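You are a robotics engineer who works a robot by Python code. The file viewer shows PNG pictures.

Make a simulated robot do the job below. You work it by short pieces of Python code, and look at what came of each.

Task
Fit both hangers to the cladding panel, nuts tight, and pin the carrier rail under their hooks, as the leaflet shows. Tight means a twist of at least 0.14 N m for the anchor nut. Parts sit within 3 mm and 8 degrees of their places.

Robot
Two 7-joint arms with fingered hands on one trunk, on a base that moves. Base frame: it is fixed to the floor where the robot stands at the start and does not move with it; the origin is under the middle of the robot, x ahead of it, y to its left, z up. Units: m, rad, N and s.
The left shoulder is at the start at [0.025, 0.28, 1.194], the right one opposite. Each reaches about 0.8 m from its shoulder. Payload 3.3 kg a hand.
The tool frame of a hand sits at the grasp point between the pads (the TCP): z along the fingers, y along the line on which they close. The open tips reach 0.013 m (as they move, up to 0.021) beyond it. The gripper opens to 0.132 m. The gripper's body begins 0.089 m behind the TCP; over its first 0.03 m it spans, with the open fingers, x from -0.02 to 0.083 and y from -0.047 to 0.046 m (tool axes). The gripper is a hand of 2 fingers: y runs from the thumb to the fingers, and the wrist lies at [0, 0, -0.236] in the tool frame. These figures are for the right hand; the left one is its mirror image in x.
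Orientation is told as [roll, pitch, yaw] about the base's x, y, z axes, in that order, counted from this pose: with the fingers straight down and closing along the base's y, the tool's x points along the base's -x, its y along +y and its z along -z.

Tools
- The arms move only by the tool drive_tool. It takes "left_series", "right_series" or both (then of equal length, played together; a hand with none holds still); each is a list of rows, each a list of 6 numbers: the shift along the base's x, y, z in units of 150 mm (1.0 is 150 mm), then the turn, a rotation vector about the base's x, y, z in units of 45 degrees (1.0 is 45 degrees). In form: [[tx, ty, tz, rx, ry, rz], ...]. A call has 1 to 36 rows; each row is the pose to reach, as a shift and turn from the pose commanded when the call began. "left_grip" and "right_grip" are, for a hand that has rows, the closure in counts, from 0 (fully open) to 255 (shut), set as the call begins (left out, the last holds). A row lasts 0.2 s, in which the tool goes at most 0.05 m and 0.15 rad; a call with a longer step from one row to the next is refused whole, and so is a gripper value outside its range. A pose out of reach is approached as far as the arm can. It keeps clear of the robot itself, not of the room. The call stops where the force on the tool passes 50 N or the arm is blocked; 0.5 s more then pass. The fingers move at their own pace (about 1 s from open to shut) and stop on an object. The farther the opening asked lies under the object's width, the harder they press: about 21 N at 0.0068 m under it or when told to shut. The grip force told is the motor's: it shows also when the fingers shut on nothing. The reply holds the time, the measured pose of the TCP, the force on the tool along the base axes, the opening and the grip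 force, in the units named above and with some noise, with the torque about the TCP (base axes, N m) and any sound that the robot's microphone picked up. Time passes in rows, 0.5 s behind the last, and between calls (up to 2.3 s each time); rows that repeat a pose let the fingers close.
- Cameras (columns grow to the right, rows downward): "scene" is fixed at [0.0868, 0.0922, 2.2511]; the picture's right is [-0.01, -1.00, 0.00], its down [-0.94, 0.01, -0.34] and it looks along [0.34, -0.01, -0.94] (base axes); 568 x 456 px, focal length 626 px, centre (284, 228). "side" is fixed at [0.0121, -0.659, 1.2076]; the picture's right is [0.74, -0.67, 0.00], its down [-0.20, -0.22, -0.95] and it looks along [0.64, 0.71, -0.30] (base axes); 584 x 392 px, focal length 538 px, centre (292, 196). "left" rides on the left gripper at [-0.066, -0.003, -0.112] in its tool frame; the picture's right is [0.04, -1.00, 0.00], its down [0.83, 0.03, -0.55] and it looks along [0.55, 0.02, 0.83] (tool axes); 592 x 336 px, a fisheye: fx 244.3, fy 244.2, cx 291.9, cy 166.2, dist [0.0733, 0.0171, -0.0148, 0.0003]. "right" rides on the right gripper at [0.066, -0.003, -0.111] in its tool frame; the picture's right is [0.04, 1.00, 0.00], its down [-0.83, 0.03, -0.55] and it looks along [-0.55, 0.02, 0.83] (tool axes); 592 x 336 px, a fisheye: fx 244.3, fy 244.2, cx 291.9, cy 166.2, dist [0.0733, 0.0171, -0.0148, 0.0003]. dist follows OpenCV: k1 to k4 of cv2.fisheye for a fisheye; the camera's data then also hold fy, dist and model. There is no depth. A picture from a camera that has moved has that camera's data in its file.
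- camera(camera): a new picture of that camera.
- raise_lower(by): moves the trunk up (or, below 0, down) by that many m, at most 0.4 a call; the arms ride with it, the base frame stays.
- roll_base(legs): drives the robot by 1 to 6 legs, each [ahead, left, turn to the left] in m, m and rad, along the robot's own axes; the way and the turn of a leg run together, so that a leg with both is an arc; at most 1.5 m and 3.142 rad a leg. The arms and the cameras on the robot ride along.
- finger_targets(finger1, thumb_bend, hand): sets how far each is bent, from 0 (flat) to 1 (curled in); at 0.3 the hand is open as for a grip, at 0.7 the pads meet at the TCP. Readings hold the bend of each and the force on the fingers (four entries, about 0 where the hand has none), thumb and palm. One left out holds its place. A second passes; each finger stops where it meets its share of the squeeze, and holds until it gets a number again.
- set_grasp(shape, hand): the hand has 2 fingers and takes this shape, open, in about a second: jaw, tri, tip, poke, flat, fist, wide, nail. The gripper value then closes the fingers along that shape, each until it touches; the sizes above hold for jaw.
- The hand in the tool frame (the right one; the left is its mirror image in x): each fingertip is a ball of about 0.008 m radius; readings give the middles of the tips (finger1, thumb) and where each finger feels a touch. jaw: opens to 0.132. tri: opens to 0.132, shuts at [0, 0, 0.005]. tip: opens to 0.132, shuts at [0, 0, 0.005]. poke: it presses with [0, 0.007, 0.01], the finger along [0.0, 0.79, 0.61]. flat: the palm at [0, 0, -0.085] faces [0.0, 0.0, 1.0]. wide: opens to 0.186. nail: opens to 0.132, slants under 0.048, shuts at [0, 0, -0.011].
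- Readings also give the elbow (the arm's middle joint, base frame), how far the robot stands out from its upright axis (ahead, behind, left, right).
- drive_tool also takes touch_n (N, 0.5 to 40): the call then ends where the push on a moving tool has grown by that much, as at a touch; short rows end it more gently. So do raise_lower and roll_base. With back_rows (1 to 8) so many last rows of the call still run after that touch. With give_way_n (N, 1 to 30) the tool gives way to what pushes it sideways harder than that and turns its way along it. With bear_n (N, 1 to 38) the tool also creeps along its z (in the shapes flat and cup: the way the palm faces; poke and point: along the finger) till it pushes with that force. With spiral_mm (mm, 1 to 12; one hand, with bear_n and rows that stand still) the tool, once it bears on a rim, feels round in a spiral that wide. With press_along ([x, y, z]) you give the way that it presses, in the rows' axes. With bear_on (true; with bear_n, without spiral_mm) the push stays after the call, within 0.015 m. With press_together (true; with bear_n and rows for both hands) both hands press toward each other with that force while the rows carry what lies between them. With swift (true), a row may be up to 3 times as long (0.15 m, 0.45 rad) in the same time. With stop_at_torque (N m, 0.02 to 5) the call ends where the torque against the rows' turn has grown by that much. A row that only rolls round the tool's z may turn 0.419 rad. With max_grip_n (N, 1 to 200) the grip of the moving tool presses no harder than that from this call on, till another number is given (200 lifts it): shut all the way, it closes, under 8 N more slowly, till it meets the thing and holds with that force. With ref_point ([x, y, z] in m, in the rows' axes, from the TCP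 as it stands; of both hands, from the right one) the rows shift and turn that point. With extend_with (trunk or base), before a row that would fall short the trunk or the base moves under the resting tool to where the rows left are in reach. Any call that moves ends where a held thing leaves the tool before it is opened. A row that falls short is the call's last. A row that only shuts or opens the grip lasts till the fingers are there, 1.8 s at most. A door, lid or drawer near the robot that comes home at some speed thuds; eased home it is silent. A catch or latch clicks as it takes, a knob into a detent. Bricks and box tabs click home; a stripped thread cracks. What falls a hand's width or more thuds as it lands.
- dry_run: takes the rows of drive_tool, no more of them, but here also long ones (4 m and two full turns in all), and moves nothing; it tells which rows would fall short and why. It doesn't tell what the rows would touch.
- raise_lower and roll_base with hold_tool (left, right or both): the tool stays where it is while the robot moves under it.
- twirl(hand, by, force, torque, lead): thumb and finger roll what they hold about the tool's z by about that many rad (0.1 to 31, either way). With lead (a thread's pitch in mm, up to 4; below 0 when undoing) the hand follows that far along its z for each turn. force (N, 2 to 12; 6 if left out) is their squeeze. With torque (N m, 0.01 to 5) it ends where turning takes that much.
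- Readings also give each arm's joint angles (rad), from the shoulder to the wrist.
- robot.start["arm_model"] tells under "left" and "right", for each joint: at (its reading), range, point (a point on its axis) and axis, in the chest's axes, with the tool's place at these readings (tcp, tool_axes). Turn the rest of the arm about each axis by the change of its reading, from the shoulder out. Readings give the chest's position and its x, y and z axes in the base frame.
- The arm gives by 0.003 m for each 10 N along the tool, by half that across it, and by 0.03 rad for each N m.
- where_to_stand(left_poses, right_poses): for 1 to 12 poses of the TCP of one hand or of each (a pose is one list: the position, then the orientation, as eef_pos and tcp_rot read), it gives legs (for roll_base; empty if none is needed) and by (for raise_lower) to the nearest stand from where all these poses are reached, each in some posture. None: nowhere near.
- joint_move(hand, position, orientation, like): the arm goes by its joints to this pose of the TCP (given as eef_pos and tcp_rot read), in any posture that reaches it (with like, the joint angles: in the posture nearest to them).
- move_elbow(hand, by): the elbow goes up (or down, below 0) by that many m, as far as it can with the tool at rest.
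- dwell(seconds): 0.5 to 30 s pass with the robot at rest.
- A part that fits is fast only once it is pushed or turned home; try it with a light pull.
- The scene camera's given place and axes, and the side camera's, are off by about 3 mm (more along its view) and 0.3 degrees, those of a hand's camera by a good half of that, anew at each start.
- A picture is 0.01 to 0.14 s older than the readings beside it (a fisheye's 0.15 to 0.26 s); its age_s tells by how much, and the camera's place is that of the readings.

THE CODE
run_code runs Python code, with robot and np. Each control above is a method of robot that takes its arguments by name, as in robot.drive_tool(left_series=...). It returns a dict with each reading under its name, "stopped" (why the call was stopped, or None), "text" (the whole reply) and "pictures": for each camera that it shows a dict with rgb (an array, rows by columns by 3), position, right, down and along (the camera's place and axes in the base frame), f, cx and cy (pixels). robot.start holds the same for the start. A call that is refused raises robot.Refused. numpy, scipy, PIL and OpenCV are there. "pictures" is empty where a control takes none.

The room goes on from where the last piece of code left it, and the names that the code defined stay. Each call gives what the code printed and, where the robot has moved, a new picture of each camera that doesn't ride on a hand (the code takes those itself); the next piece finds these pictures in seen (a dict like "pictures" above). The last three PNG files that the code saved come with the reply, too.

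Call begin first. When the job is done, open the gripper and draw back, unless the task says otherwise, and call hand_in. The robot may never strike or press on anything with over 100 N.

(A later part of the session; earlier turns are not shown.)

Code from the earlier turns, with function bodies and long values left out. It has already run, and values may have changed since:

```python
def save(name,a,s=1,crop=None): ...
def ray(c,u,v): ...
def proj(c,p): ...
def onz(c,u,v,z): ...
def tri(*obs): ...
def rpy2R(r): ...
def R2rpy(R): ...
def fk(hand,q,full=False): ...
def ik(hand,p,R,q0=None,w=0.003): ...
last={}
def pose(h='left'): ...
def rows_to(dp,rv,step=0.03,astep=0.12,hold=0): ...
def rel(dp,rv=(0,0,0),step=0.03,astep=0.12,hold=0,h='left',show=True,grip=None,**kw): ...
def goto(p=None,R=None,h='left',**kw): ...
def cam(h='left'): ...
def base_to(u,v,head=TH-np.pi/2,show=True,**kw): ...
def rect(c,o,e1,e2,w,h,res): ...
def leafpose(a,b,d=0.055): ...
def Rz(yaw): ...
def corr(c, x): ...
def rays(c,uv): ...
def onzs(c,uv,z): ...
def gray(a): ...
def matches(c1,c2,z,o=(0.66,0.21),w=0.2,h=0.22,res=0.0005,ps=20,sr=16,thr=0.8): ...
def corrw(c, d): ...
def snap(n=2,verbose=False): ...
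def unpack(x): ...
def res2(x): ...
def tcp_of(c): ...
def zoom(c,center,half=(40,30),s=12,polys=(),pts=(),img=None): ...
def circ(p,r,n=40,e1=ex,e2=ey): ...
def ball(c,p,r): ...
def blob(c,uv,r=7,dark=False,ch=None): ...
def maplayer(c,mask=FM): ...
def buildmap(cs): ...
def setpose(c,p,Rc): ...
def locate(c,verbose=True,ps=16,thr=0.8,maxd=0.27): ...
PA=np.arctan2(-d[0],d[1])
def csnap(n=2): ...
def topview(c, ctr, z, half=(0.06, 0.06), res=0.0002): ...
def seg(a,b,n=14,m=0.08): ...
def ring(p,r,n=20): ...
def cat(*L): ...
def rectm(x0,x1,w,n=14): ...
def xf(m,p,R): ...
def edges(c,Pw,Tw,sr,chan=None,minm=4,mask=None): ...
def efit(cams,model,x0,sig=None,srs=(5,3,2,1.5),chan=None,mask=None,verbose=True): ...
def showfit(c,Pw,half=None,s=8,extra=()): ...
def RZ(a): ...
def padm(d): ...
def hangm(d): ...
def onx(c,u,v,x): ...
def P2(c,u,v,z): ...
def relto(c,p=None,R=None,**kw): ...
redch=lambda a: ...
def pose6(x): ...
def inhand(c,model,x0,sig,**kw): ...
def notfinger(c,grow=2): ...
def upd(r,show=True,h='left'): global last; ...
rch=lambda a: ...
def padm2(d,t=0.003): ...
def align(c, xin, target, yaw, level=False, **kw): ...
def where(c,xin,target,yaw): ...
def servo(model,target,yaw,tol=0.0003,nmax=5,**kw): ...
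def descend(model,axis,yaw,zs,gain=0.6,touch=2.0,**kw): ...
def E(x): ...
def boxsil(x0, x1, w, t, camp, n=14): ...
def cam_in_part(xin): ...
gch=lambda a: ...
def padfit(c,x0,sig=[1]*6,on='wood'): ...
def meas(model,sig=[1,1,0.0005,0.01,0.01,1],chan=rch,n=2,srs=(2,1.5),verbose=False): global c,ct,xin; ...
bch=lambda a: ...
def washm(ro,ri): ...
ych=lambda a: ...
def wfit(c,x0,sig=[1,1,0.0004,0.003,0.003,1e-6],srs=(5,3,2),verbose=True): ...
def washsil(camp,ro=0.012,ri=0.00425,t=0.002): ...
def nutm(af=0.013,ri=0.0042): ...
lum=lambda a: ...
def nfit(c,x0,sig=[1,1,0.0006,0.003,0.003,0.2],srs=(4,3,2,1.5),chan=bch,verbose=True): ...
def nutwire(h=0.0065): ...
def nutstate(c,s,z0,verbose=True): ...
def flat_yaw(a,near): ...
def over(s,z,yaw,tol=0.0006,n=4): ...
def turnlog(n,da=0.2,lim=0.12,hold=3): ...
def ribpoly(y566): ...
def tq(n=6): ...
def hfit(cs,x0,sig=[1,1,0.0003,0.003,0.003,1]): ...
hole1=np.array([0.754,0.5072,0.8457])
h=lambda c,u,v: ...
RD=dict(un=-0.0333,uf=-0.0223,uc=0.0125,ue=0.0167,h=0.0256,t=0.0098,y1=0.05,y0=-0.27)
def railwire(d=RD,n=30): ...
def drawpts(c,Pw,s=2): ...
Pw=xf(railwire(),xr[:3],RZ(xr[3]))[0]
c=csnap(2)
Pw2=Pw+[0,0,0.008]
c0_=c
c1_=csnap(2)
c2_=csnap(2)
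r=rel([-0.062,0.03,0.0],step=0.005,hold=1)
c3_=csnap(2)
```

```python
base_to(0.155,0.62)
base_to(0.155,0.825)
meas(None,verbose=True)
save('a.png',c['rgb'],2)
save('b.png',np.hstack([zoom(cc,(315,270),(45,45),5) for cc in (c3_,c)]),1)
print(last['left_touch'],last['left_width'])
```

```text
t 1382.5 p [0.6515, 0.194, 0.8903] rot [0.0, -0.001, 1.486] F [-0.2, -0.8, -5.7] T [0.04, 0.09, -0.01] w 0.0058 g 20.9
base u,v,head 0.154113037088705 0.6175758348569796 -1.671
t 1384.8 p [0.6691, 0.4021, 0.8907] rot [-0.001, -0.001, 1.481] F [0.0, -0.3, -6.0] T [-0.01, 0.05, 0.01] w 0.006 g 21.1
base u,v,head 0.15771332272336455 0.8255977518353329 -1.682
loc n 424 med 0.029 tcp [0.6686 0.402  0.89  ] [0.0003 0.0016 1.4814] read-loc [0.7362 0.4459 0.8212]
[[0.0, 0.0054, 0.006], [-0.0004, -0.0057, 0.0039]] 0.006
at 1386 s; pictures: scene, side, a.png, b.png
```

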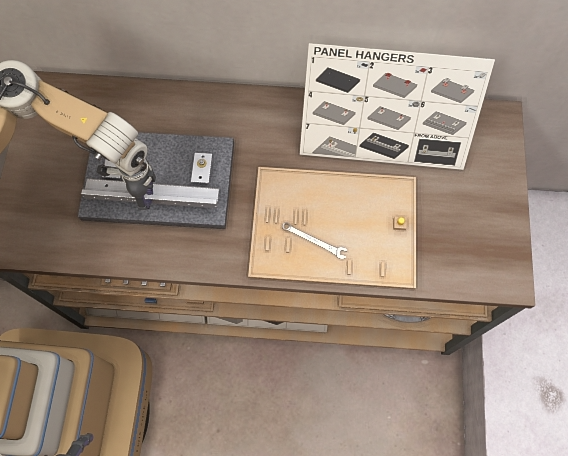

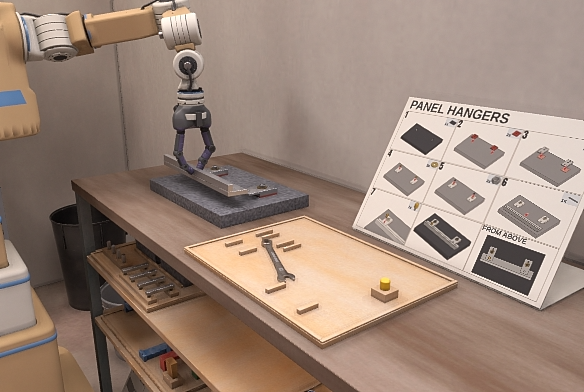

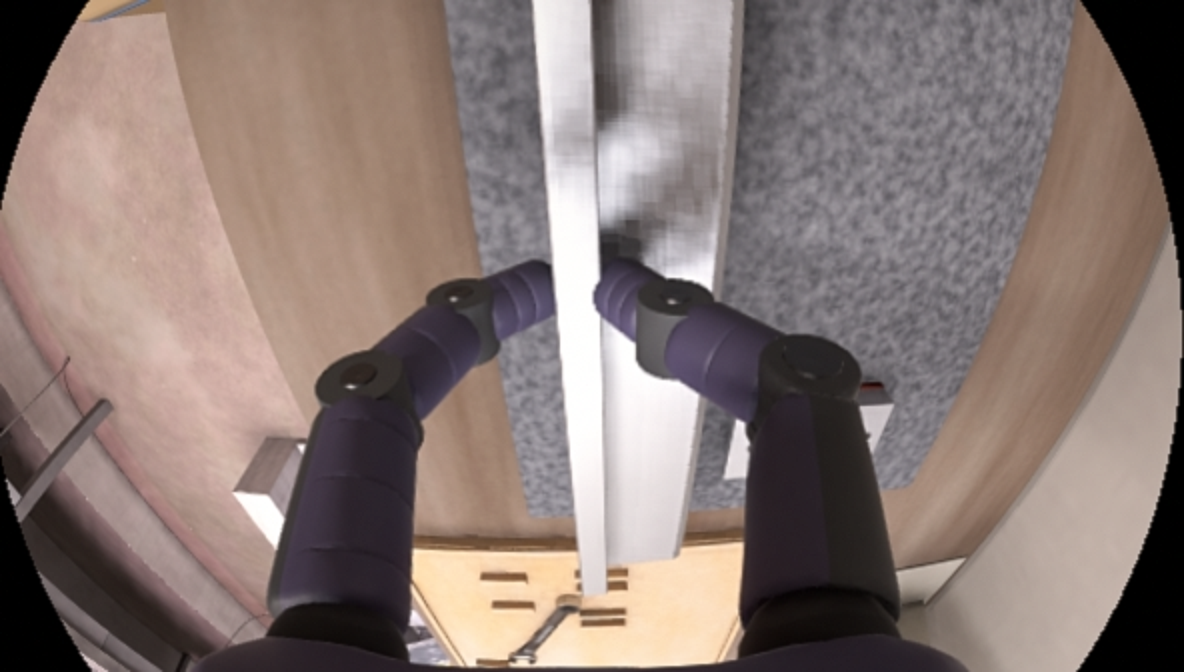

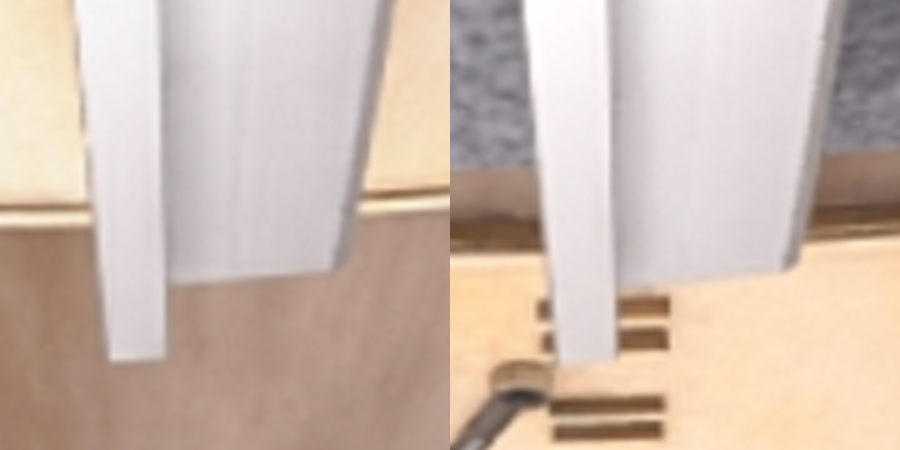

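```python
PU3=np.array([np.cos(PA),np.sin(PA),0]);PV3=np.array([-np.sin(PA),np.cos(PA),0])
tg=np.r_[hole1[:2],0.8548]-0.04*PU3-0.0278*PU3-0.110*PV3;print(tg)
r=relto(c,tg+[0,0,0.012],Rz(PA+1.5687),step=0.004,hold=1)
meas(None,verbose=True)
RW=railwire()
def railpts(xr): return xf(RW,xr[:3],RZ(xr[3]))[0]
p0,Rc=c['loc']
xr=np.r_[p0+RZ(PA)@[0.0278,0.110,-0.0248],R2rpy(Rc)[2]-1.5687]
save('a.png',drawpts(c,railpts(xr)),1)
```

```text
[0.6777 0.4029 0.8548]
t 1387.4 p [0.6782, 0.4018, 0.8677] rot [-0.007, -0.005, 1.49] F [-0.4, -0.1, -5.9] T [0.02, 0.03, 0.01] w 0.006 g 20.9
loc n 464 med 0.036 tcp [0.6782 0.4033 0.8677] [-0.0045 -0.0015  1.4902] read-loc [-0.1003 -1.3943  0.1513]
at 1388 s; pictures: scene, side, a.png
```

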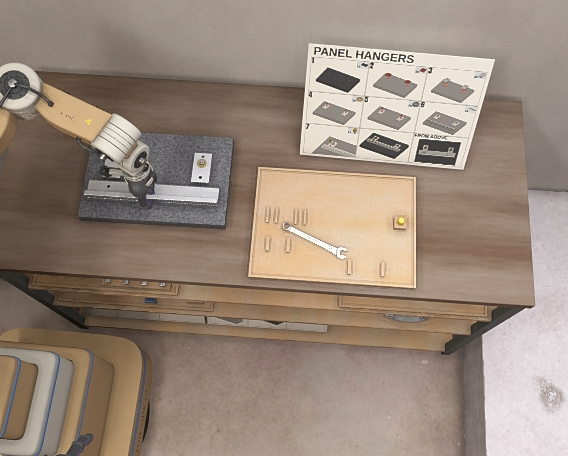

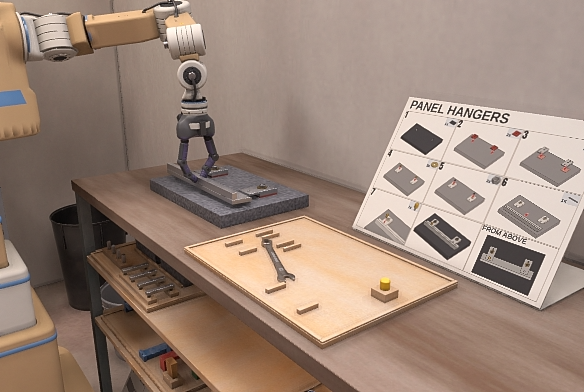

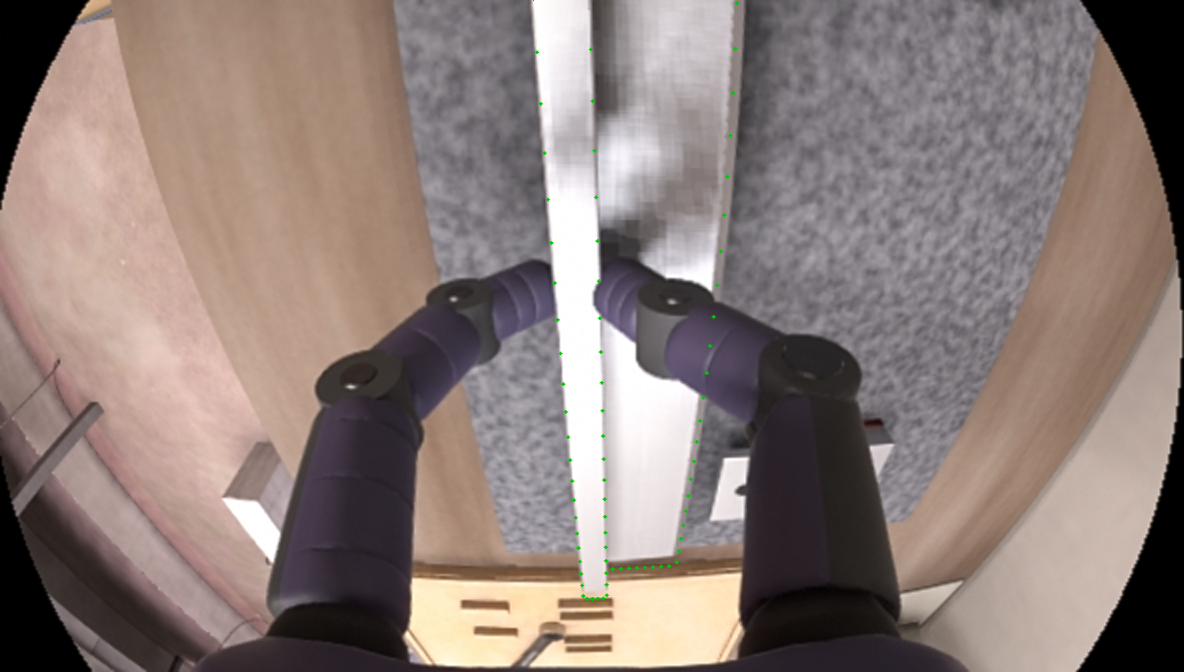

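```python
r=rel([0,0,-0.007],[0.004,0,0],step=0.002,hold=3);print(r['left_mean force'])
for k in range(8):
    r=rel([0,0,-0.001],step=0.001,hold=4,show=False);print(r['left_eef_pos'],r['left_mean force'],r['left_ft_torque'])
    if r['left_mean force'][2]>-0.8: break
meas(None,verbose=True)
p0,Rc=c['loc']
xr=np.r_[p0+RZ(PA)@[0.0278,0.110,-0.0248],R2rpy(Rc)[2]-1.5687];xr[2]=0.83
save('a.png',drawpts(c,railpts(xr)),1)
```

```text
t 1389.9 p [0.6766, 0.4021, 0.8615] rot [-0.003, -0.004, 1.492] F [-0.5, 0.2, -6.5] T [-0.01, 0.07, 0.01] w 0.006 g 21.0
[0.1, -0.23, -5.74]
[0.6782, 0.4029, 0.8604] [-0.05, 0.23, -5.85] [0.01, 0.06, -0.02]
[0.6775, 0.4024, 0.8586] [0.12, 0.22, -5.53] [0.04, 0.08, -0.05]
[0.6773, 0.4022, 0.8569] [-0.13, 0.3, -4.99] [-0.01, 0.03, 0.0]
[0.6777, 0.4027, 0.8571] [-0.38, -0.58, -3.52] [-0.02, 0.04, 0.0]
[0.6777, 0.4027, 0.8569] [-0.13, 0.03, -1.2] [-0.03, 0.01, 0.01]
[0.6777, 0.4027, 0.8569] [0.4, 0.84, -1.13] [-0.02, 0.02, -0.01]
[0.6777, 0.4027, 0.8566] [0.4, 0.8, 1.75] [0.01, 0.03, 0.04]
loc n 474 med 0.039 tcp [0.6768 0.4028 0.8552] [-0.0028 -0.0027  1.4901] read-loc [ 0.8947 -0.0837  1.4486]
at 1399 s; pictures: scene, side, a.png
```

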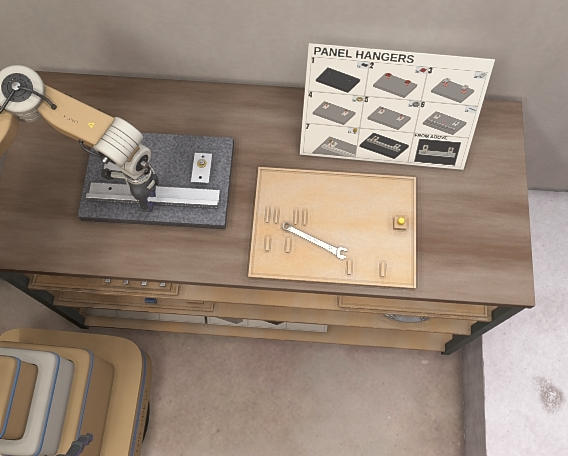

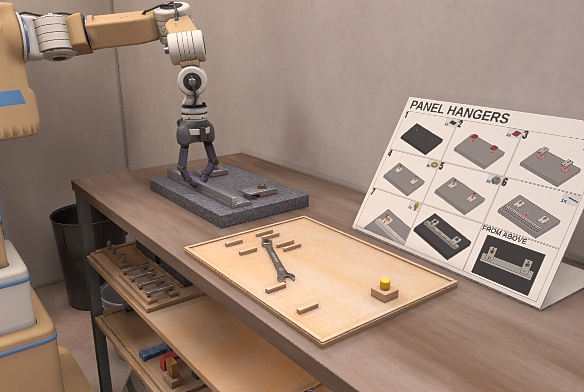

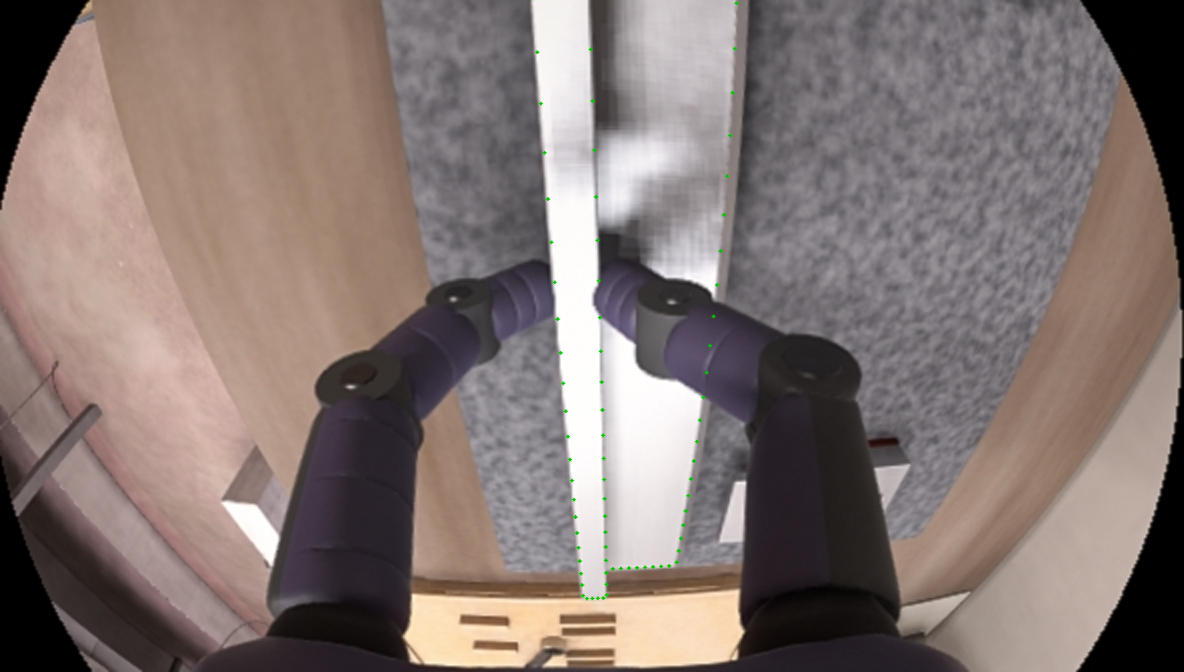

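```python
r=rel([0,0,0],hold=5,grip=195)
r=rel([0,0,0.035],step=0.007,hold=1,show=False)
meas(None);Q0=c
r=goto([0.70,0.50,0.888],Rz(PA+np.pi/2),step=0.012,hold=1,show=False)
meas(None,verbose=True);Q1=c
r=goto([0.73,0.525,0.888],Rz(PA+np.pi),step=0.012,hold=1,show=False)
meas(None,verbose=True);Q2=c
save('a.png',drawpts(Q1,railpts(xr)),1);save('b.png',drawpts(Q2,railpts(xr)),1)
```

```text
t 1402.5 p [0.6775, 0.4028, 0.8572] rot [-0.005, -0.004, 1.492] F [0.0, -1.1, -0.2] T [0.01, 0.0, 0.01] w 0.0306 g 0.1
    ['left hand out of reach, approached as far as the arm can: row 9 (row 9: joint 3, 5 at its end (1 is at the shoulder); short by 0.011 m and 0.0 rad)']
loc n 306 med 0.053 tcp [0.6976 0.4904 0.8878] [0.0049 0.0002 1.4904] read-loc [-0.2494 -0.1972  1.4546]
    ['left hand out of reach, approached as far as the arm can: row 1 (row 1: joint 3, 5 at its end (1 is at the shoulder); short by 0.003 m and 0.052 rad)']
loc n 308 med 0.054 tcp [0.6975 0.4911 0.8871] [ 0.0058 -0.0008  1.5427] read-loc [ 0.2077 -0.8795  0.535 ]
at 1409 s; pictures: scene, side, a.png, b.png
```

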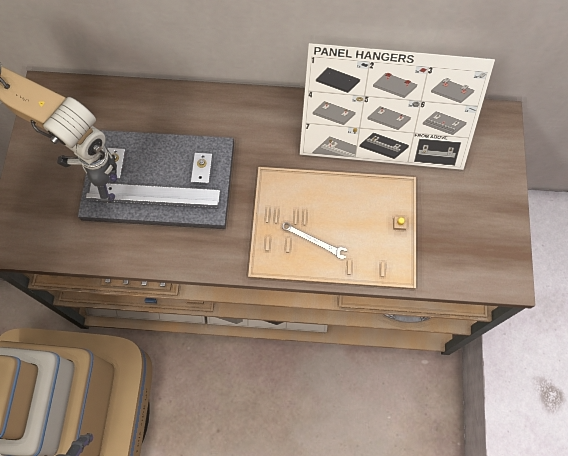

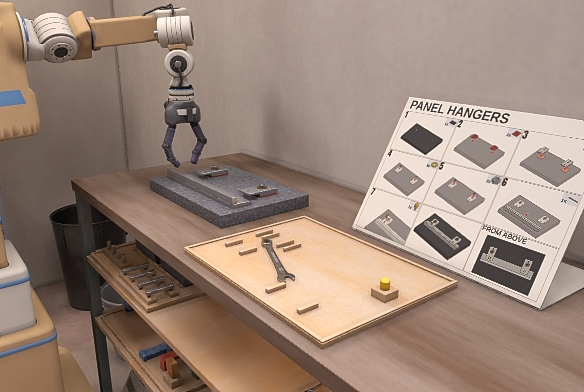

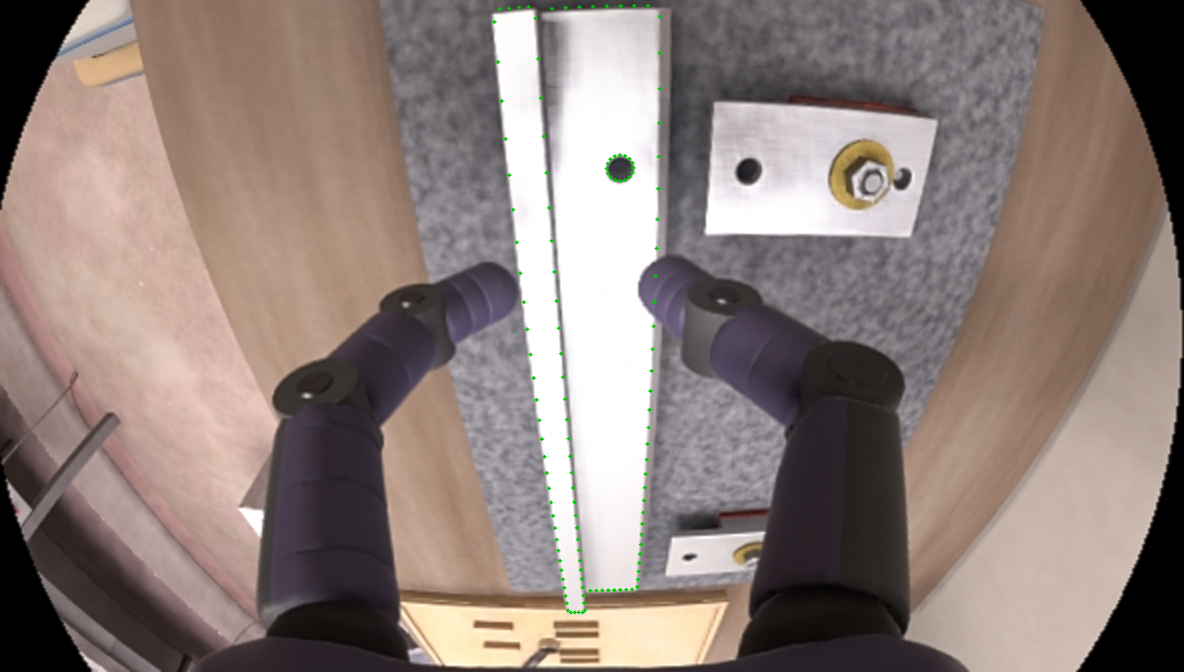

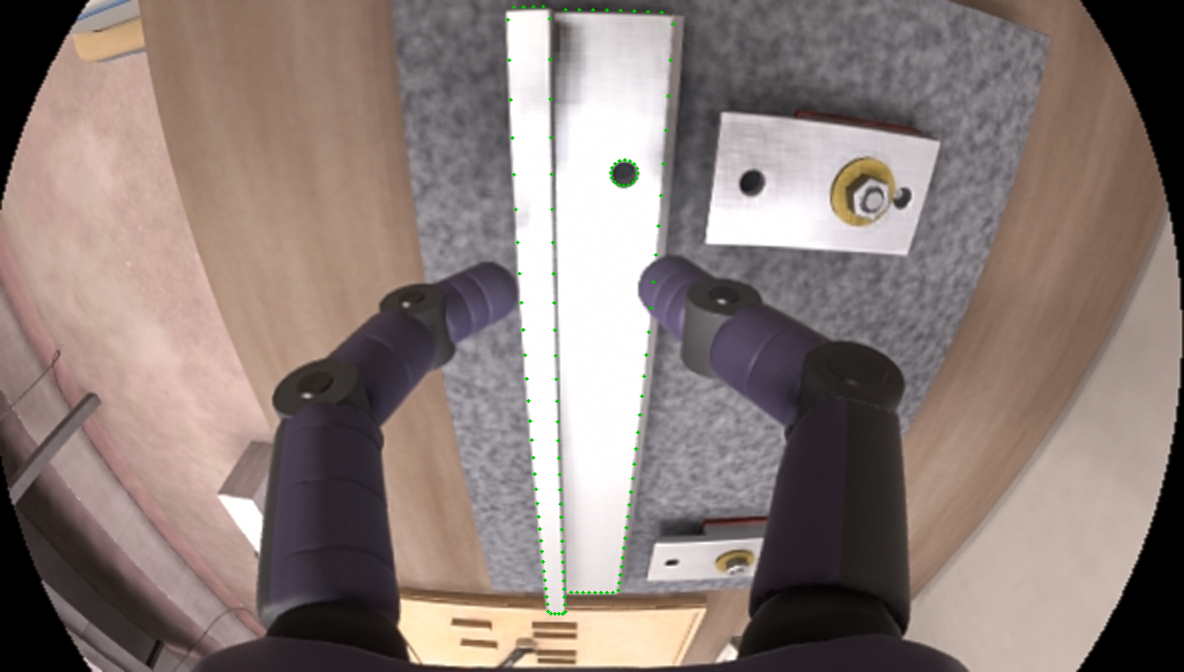

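```python
r=rel([0,-0.05,0],step=0.012,hold=1,show=False)
base_to(0.155,0.93,show=False)
r=goto([0.73,0.525,0.888],Rz(PA+np.pi),step=0.012,hold=1,show=False)
meas(None,verbose=True);Q2=c
r=goto([0.72,0.555,0.888],Rz(PA+np.pi/2),step=0.012,hold=1,show=False)
meas(None,verbose=True);Q3=c
r=goto([0.70,0.52,0.888],Rz(PA),step=0.012,hold=1,show=False)
meas(None,verbose=True);Q4=c
xh=efit([Q1,Q2,Q3,Q4],lambda x:ring(x[:3],x[3],24),np.r_[xr[:2],0.8398,0.004],srs=(3,2,1.5),chan=rch)
save('a.png',np.hstack([showfit(cc,ring(xh[:3],xh[3],24)[0],half=(16,16),s=10) for cc in [Q1,Q2,Q3,Q4]]),1)
save('b.png',drawpts(Q3,railpts(xr)),1);save('c.png',drawpts(Q4,railpts(xr)),1)
print(xr, 'rel to hook hole',(xh[:3]-hole1)@PU3,(xh[:3]-hole1)@PV3)
```

```text
loc n 310 med 0.049 tcp [0.7295 0.528  0.8871] [-0.0023  0.0058  3.0626] read-loc [ 0.1826 -0.9128 -0.0669]
loc n 284 med 0.043 tcp [0.7215 0.555  0.8869] [ 0.0024 -0.0006  1.4916] read-loc [-0.4077  1.1761 -0.4984]
loc n 179 med 0.038 tcp [0.6999 0.5196 0.8896] [-0.0029 -0.0039 -0.0845] read-loc [-0.8438 -0.6054 -0.9419]
fit n 96 / 96 med px 0.07 inl 1.0 [0.7133 0.5097 0.8398 0.0043]
[ 0.7133  0.5102  0.83   -0.0786] rel to hook hole -0.04081257120432823 -0.0007446320302708361
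at 1425 s; pictures: scene, side, a.png, b.png, c.png
```

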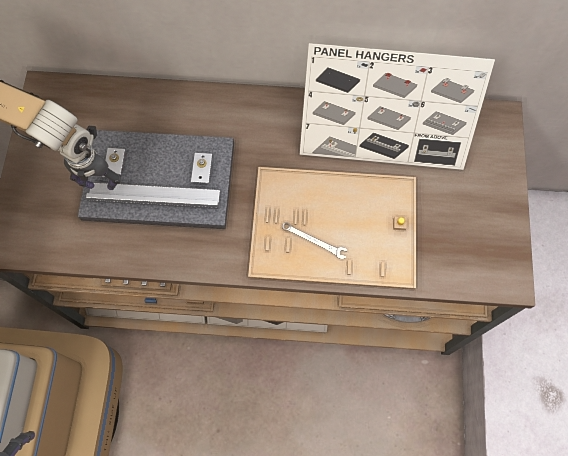

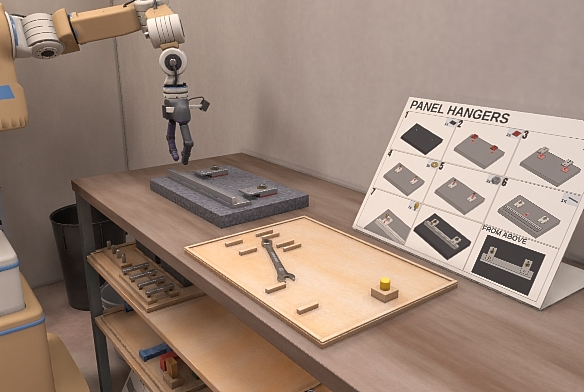

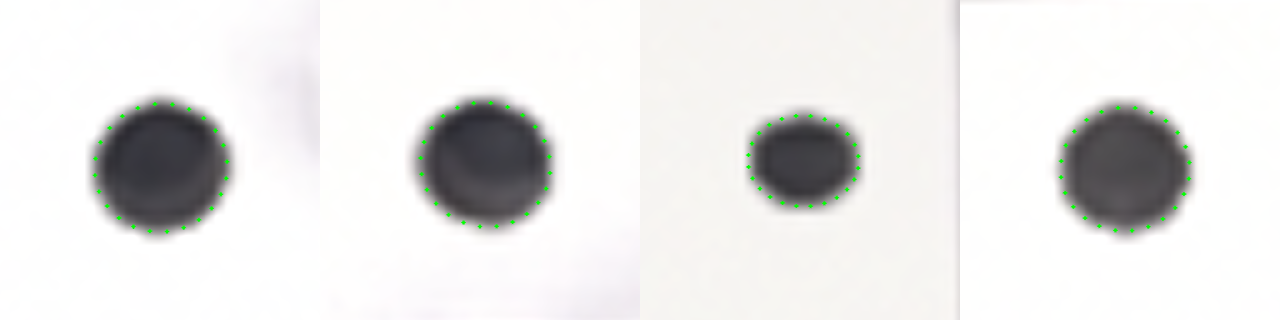

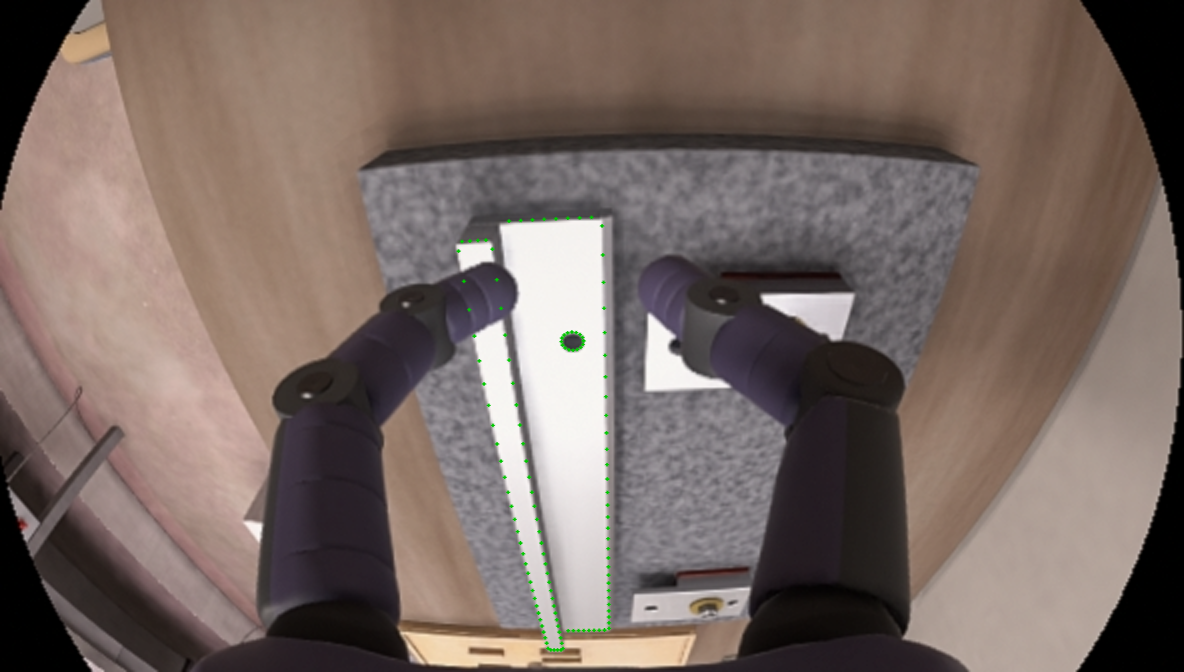

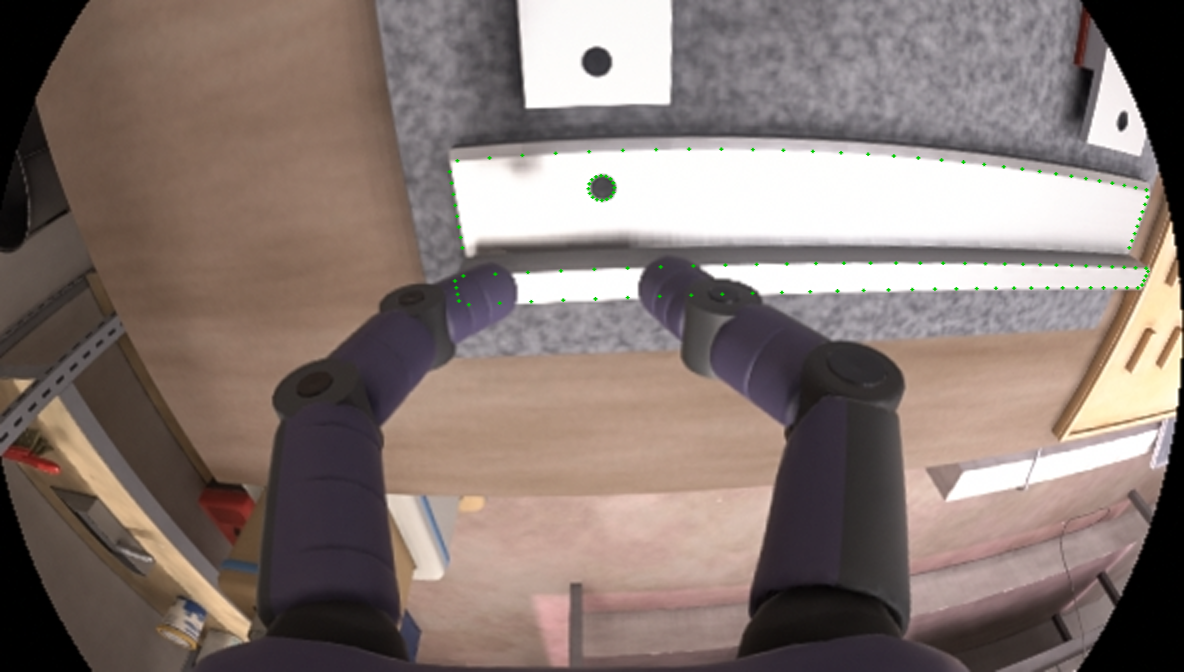

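```python
keys=['un','uf','uc','h','y1','y0']
def mdl(x):
    d=dict(RD);d.update(zip(keys,x[1:]))
    return xf(railwire(d,40),np.r_[xh[:2],0.83],RZ(x[0]))
x=efit([Q0,Q1,Q2,Q3,Q4],mdl,np.r_[xr[3],[RD[k] for k in keys]],sig=[1]+[0.002]*6,srs=(2.5,1.5,1.5),chan=rch)
RD.update(zip(keys,x[1:]));RW=railwire(RD,40);xr=np.r_[xh[:2],0.83,x[0]];print(RD,xr)
def rfit(cs,x0,verbose=True,hole=False):
    M=RW if hole else (RW[0][:-16],RW[1][:-16])
    x=efit(cs,lambda x:xf(M,np.r_[x[:2],0.83],RZ(x[2])),np.r_[x0[:2],x0[3]],srs=(3,2,1.5),chan=rch,verbose=False)
    xr=np.r_[x[:2],0.83,x[2]];d=xr[:3]-hole1
    if verbose: print('rail hole vs hook hole mm: u %.2f v %.2f  yaw %.4f'%(d@PU3*1000,d@PV3*1000,x[2]))
    return xr
for cc in [Q0,Q1,Q2,Q3,Q4]: rfit([cc],xr)
r=goto([0.69,0.47,0.888],Rz(PA+np.pi/2),step=0.012,hold=1,show=False)
base_to(0.155,0.84,show=False)
meas(None)
tg=xr[:3]+RZ(xr[3])@[(RD['un']+RD['uf'])/2,-0.110,0.0252]
r=relto(c,tg+[0,0,0.025],Rz(xr[3]+np.pi/2),step=0.008,hold=1)
meas(None,verbose=True)
r=relto(c,tg+[0,0,0.004],Rz(xr[3]+np.pi/2),step=0.005,hold=1)
meas(None,verbose=True);print(tg)
save('a.png',drawpts(c,railpts(xr)),1)
```

```text
fit n 700 / 800 med px 0.14 inl 0.97 [-0.0792 -0.0338 -0.0225  0.0124  0.0255  0.0498 -0.2714]
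{'un': np.float64(-0.03381534056601105), 'uf': np.float64(-0.022501806476886193), 'uc': np.float64(0.012352395772583654), 'ue': 0.0167, 'h': np.float64(0.025499928985862477), 't': 0.0098, 'y1': np.float64(0.049750707912038415), 'y0': np.float64(-0.27137792968570207)} [ 0.7133  0.5097  0.83   -0.0792]
rail hole vs hook hole mm: u -40.96 v -0.72  yaw -0.0788
rail hole vs hook hole mm: u -40.76 v -0.93  yaw -0.0796
rail hole vs hook hole mm: u -40.88 v -0.61  yaw -0.0779
rail hole vs hook hole mm: u -40.77 v -0.72  yaw -0.0791
rail hole vs hook hole mm: u -40.78 v -0.70  yaw -0.0796
t 1431.6 p [0.6756, 0.4021, 0.8791] rot [0.003, -0.001, 1.49] F [-0.1, 0.0, 0.3] T [-0.05, 0.04, -0.02] w 0.0306 g 0.1
loc n 457 med 0.039 tcp [0.6764 0.4024 0.8795] [ 0.0046 -0.0011  1.4908] read-loc [ 0.7829 -0.1698  0.3863]
t 1434.0 p [0.6773, 0.402, 0.8594] rot [-0.003, -0.005, 1.491] F [0.5, -0.2, 0.1] T [0.01, -0.02, -0.02] w 0.0306 g 0.0
loc n 458 med 0.042 tcp [0.6769 0.4018 0.8587] [-0.0027 -0.0031  1.4909] read-loc [0.3312 0.0729 0.9645]
[0.6765 0.4023 0.8552]
at 1435 s; pictures: scene, side, a.png
```

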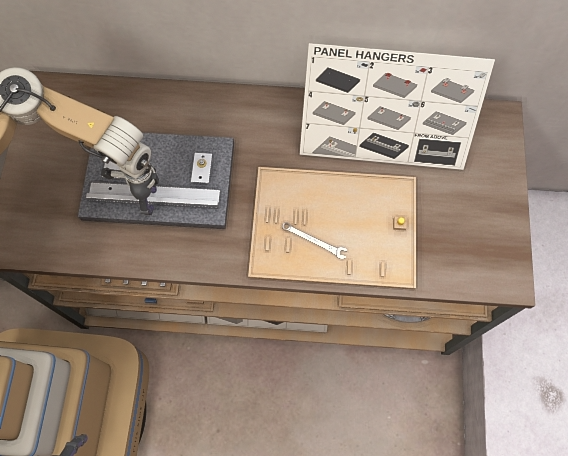

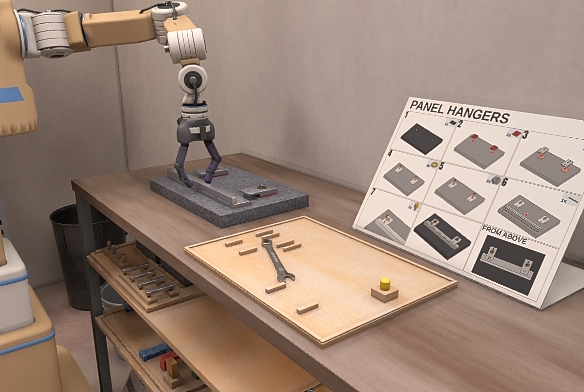

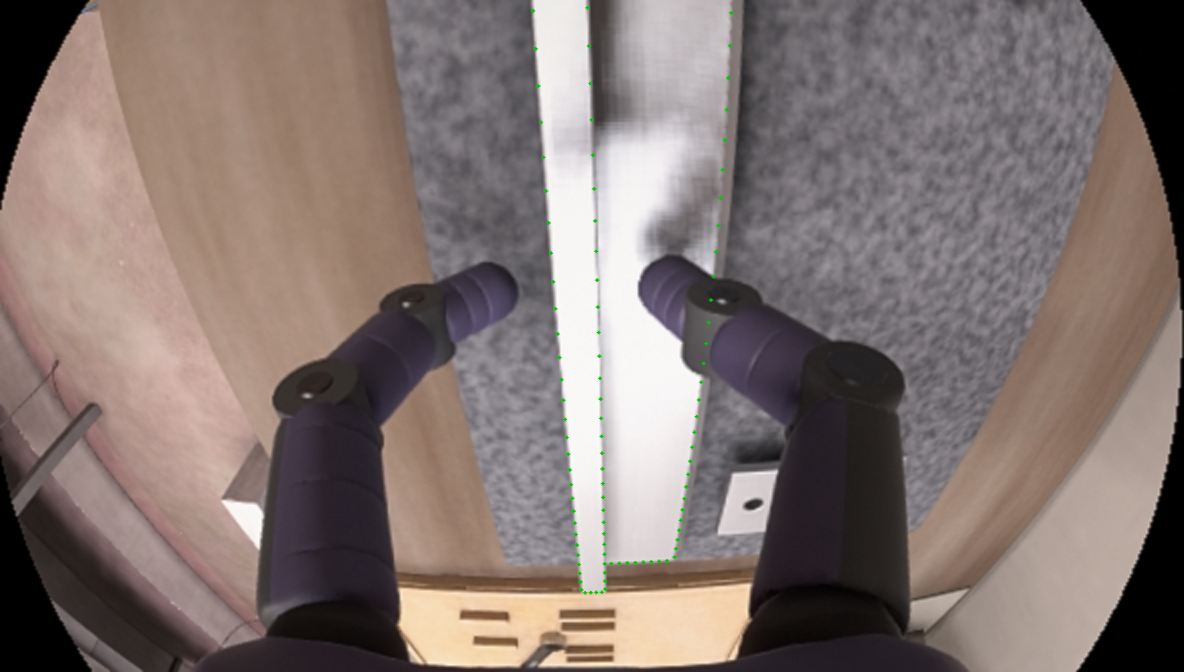

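```python
r=relto(c,tg,Rz(xr[3]+np.pi/2),step=0.002,hold=1)
r=rel([0,0,0],hold=6,grip=255,max_grip_n=200);print(r['left_mean force'])
meas(None,verbose=True);xr=rfit([c],xr)
offs=xr[:3]-c['loc'][0]
def slide(u,touch=8,gv=1.0,step=0.002,dz=0.0,gy=0.0):
    global xr
    d=xr[:3]-hole1
    pa=c['loc'][0].copy()
    r=rel((u-d@PU3)*PU3-gv*(d@PV3)*PV3+[0,0,dz],[0,0,gy*(PA-xr[3])],step=step,hold=2,touch_n=touch,show=False)
    meas(None)
    x0=xr.copy();x0[:2]+=(c['loc'][0]-pa)[:2]
    xr=rfit([c],x0);print('   tcp',c['loc'][0],'F',r['left_wrist_force'],last['left_mean force'],'T',last['left_ft_torque'],'tcp-based u,v',(c['loc'][0]+offs-hole1)@PU3*1000,(c['loc'][0]+offs-hole1)@PV3*1000)
    return r
r=slide(-0.033)
r=slide(-0.022,step=0.0015)
save('a.png',drawpts(c,railpts(xr)),1)
```

```text
t 1435.7 p [0.6773, 0.4017, 0.8565] rot [0.0, 0.003, 1.491] F [0.9, -0.4, -0.3] T [0.0, -0.01, 0.01] w 0.0306 g 0.1
t 1438.9 p [0.6772, 0.4016, 0.856] rot [0.0, 0.003, 1.491] F [-0.3, -0.1, -0.5] T [-0.02, 0.01, -0.02] w 0.0076 g 21.2
[-0.22, 0.33, 0.19]
loc n 471 med 0.036 tcp [0.6763 0.4027 0.8552] [-0.0016  0.0042  1.4909] read-loc [ 0.8753 -1.1935  0.7717]
rail hole vs hook hole mm: u -40.88 v -0.89  yaw -0.0790
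rail hole vs hook hole mm: u -31.57 v -1.79  yaw -0.0833
   tcp [0.6851 0.4017 0.856 ] F [-0.1, 0.9, -1.1] [-0.08, 0.34, -0.95] T [0.02, 0.03, 0.03] tcp-based u,v -32.108461253654596 -1.1386722471574358
rail hole vs hook hole mm: u -22.20 v -0.06  yaw -0.0828
   tcp [0.6946 0.403  0.8559] F [0.0, 0.2, -1.4] [0.13, 0.67, -0.91] T [-0.01, 0.03, 0.01] tcp-based u,v -22.66104711043304 0.8803300154853962
at 1446 s; pictures: scene, side, a.png
```

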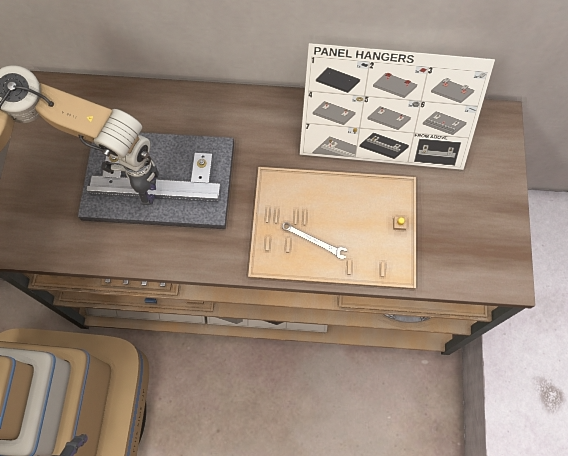

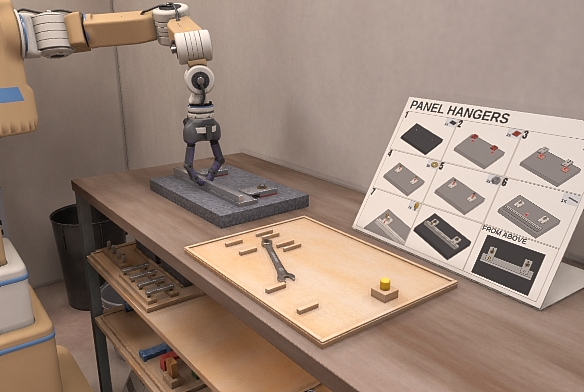

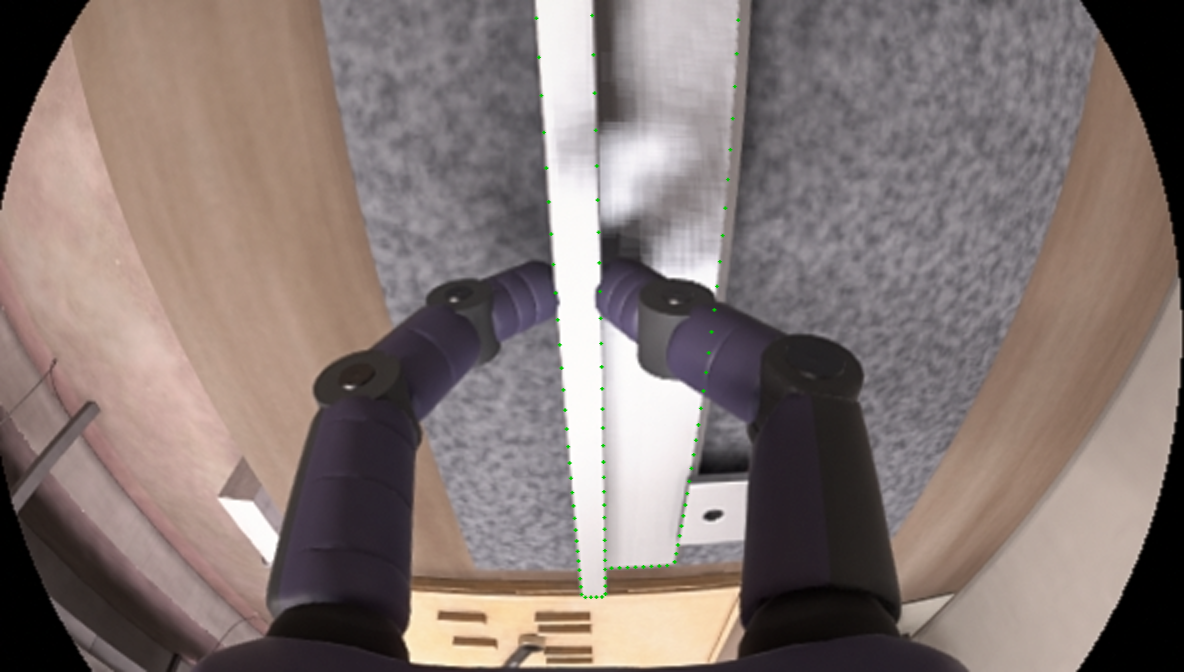

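```python
r=slide(-0.010,gv=0.0,gy=0.7)
r=slide(-0.003,gv=0.0,step=0.0015,gy=0.5)
r=slide(-0.0003,gv=0.0,step=0.001,touch=5)
save('a.png',drawpts(c,railpts(xr)),1)
```

```text
rail hole vs hook hole mm: u -11.24 v 0.00  yaw -0.0837
   tcp [0.7056 0.402  0.856 ] F [-0.1, 1.1, -0.9] [0.01, 0.2, -1.31] T [0.01, 0.04, 0.01] tcp-based u,v -11.66173461753135 0.7244901989137696
rail hole vs hook hole mm: u -3.67 v 0.43  yaw -0.0770
   tcp [0.714  0.4015 0.8557] F [-0.6, -0.1, 0.1] [-0.19, 0.07, -0.12] T [-0.01, 0.03, 0.02] tcp-based u,v -3.212484845276004 0.9029857360692933
rail hole vs hook hole mm: u 0.40 v 1.75  yaw -0.0794
   tcp [0.7179 0.4023 0.8559] F [-0.9, -0.8, -1.1] [0.26, -0.19, -0.88] T [-0.01, 0.02, -0.03] tcp-based u,v 0.5627014135751275 2.039972907771591
at 1454 s; pictures: scene, side, a.png
```

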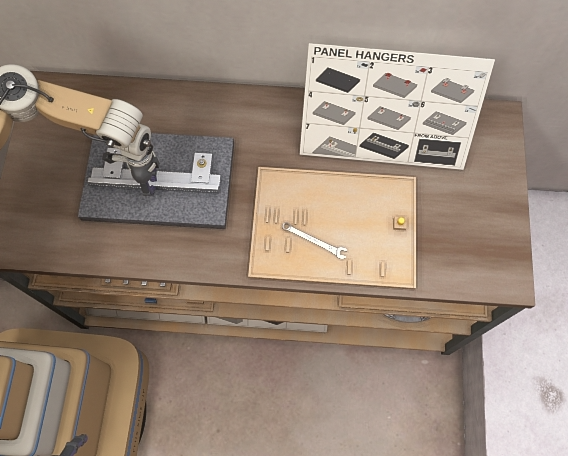

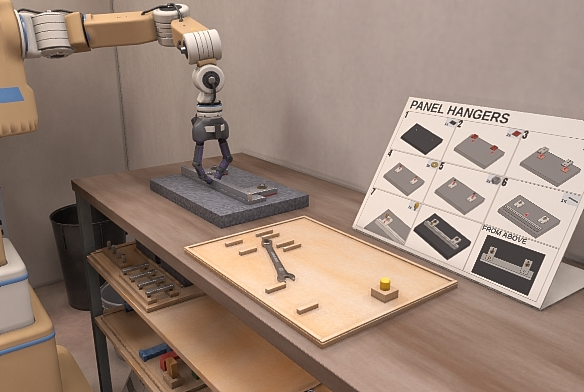

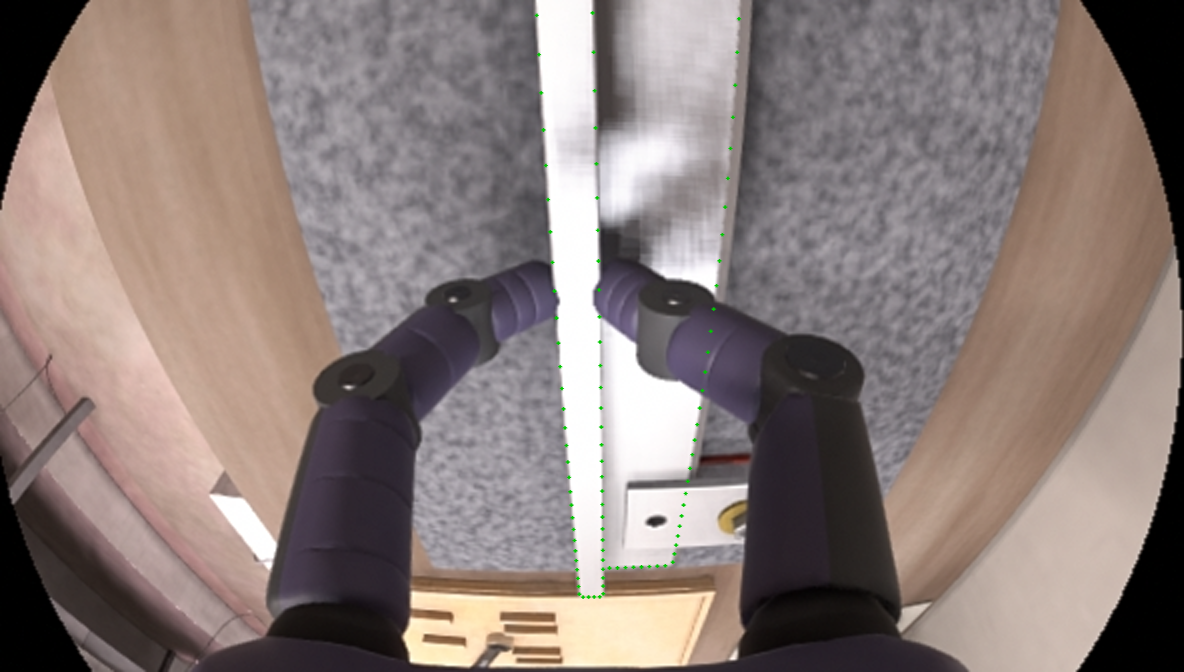

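```python
def err(): 
    d=c['loc'][0]+offs-hole1;return np.array([d@PU3,d@PV3+0.00015])
for k in range(6):
    e=err();print('err',e*1000,c['loc'][0],last['left_mean force'])
    if np.abs(e).max()<0.0003: break
    r=rel(-0.6*(e[0]*PU3+e[1]*PV3),step=0.001,hold=2,show=False);meas(None)
print('err',err()*1000)
xr=rfit([c],np.r_[(c['loc'][0]+offs)[:2],0.83,xr[3]])
```

```text
err [0.5627 2.19  ] [0.7179 0.4023 0.8559] [0.26, -0.19, -0.88]
err [-0.1223  0.0129] [0.717  0.4002 0.8561] [0.13, -0.07, -1.32]
err [-0.1223  0.0129]
rail hole vs hook hole mm: u -0.88 v -0.21  yaw -0.0740
at 1456 s; pictures: scene, side
```

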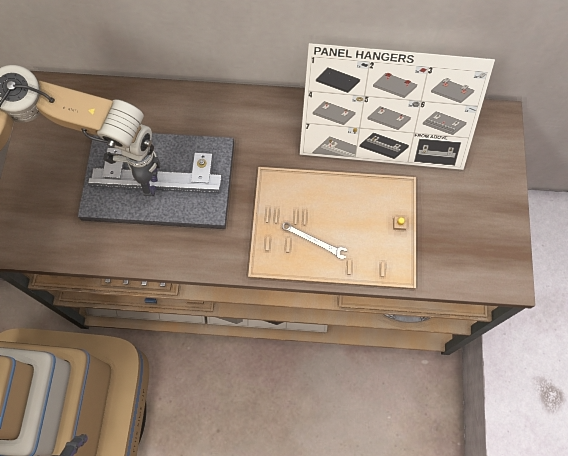

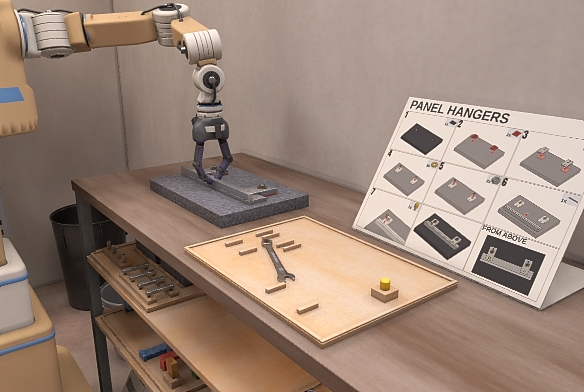

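```python
r=rel([0,0,0],hold=5,grip=195,show=False)
r=rel([0,0,0.02],step=0.005,hold=1,show=False)
base_to(0.155,0.90,show=False)
def look_hole(z=0.872):
    global V1,V2,xr
    t=np.r_[hole1[:2],z]-0.064*PV3+0.003*PU3
    goto(t,Rz(PA+np.pi/2),step=0.01,hold=1,show=False);meas(None,n=3);V1=c
    print('cam rel',(c['position']-hole1)@PU3,(c['position']-hole1)@PV3)
    return c
r=rel([0,0,0.008],show=False)
look_hole(0.876)
r=goto(np.r_[hole1[:2],0.885]-0.03*PU3+0.012*PV3,None,step=0.01,hold=1,show=False);meas(None);V2=c
xr=rfit([V2],xr)
def holeview(cc,half=14,s=24):
    return zoom(cc,proj(cc,hole1),(half,half),s,polys=[(proj(cc,ring(hole1,0.0044,40)[0]),(0,255,0)),(proj(cc,ring(np.r_[xr[:2],0.8398],0.0044,40)[0]),(255,0,0))])
a=zoom(V1,proj(V1,hole1),(14,14),24);a=np.clip((a.astype(float)-20)*2.5,0,255).astype(np.uint8)
save('a.png',np.hstack([holeview(V1),a]),1)
save('b.png',drawpts(V2,railpts(xr)),1)
```

```text
cam rel 0.00787896128910675 -0.002813919180522513
rail hole vs hook hole mm: u -1.06 v -0.14  yaw -0.0734
at 1468 s; pictures: scene, side, a.png, b.png
```

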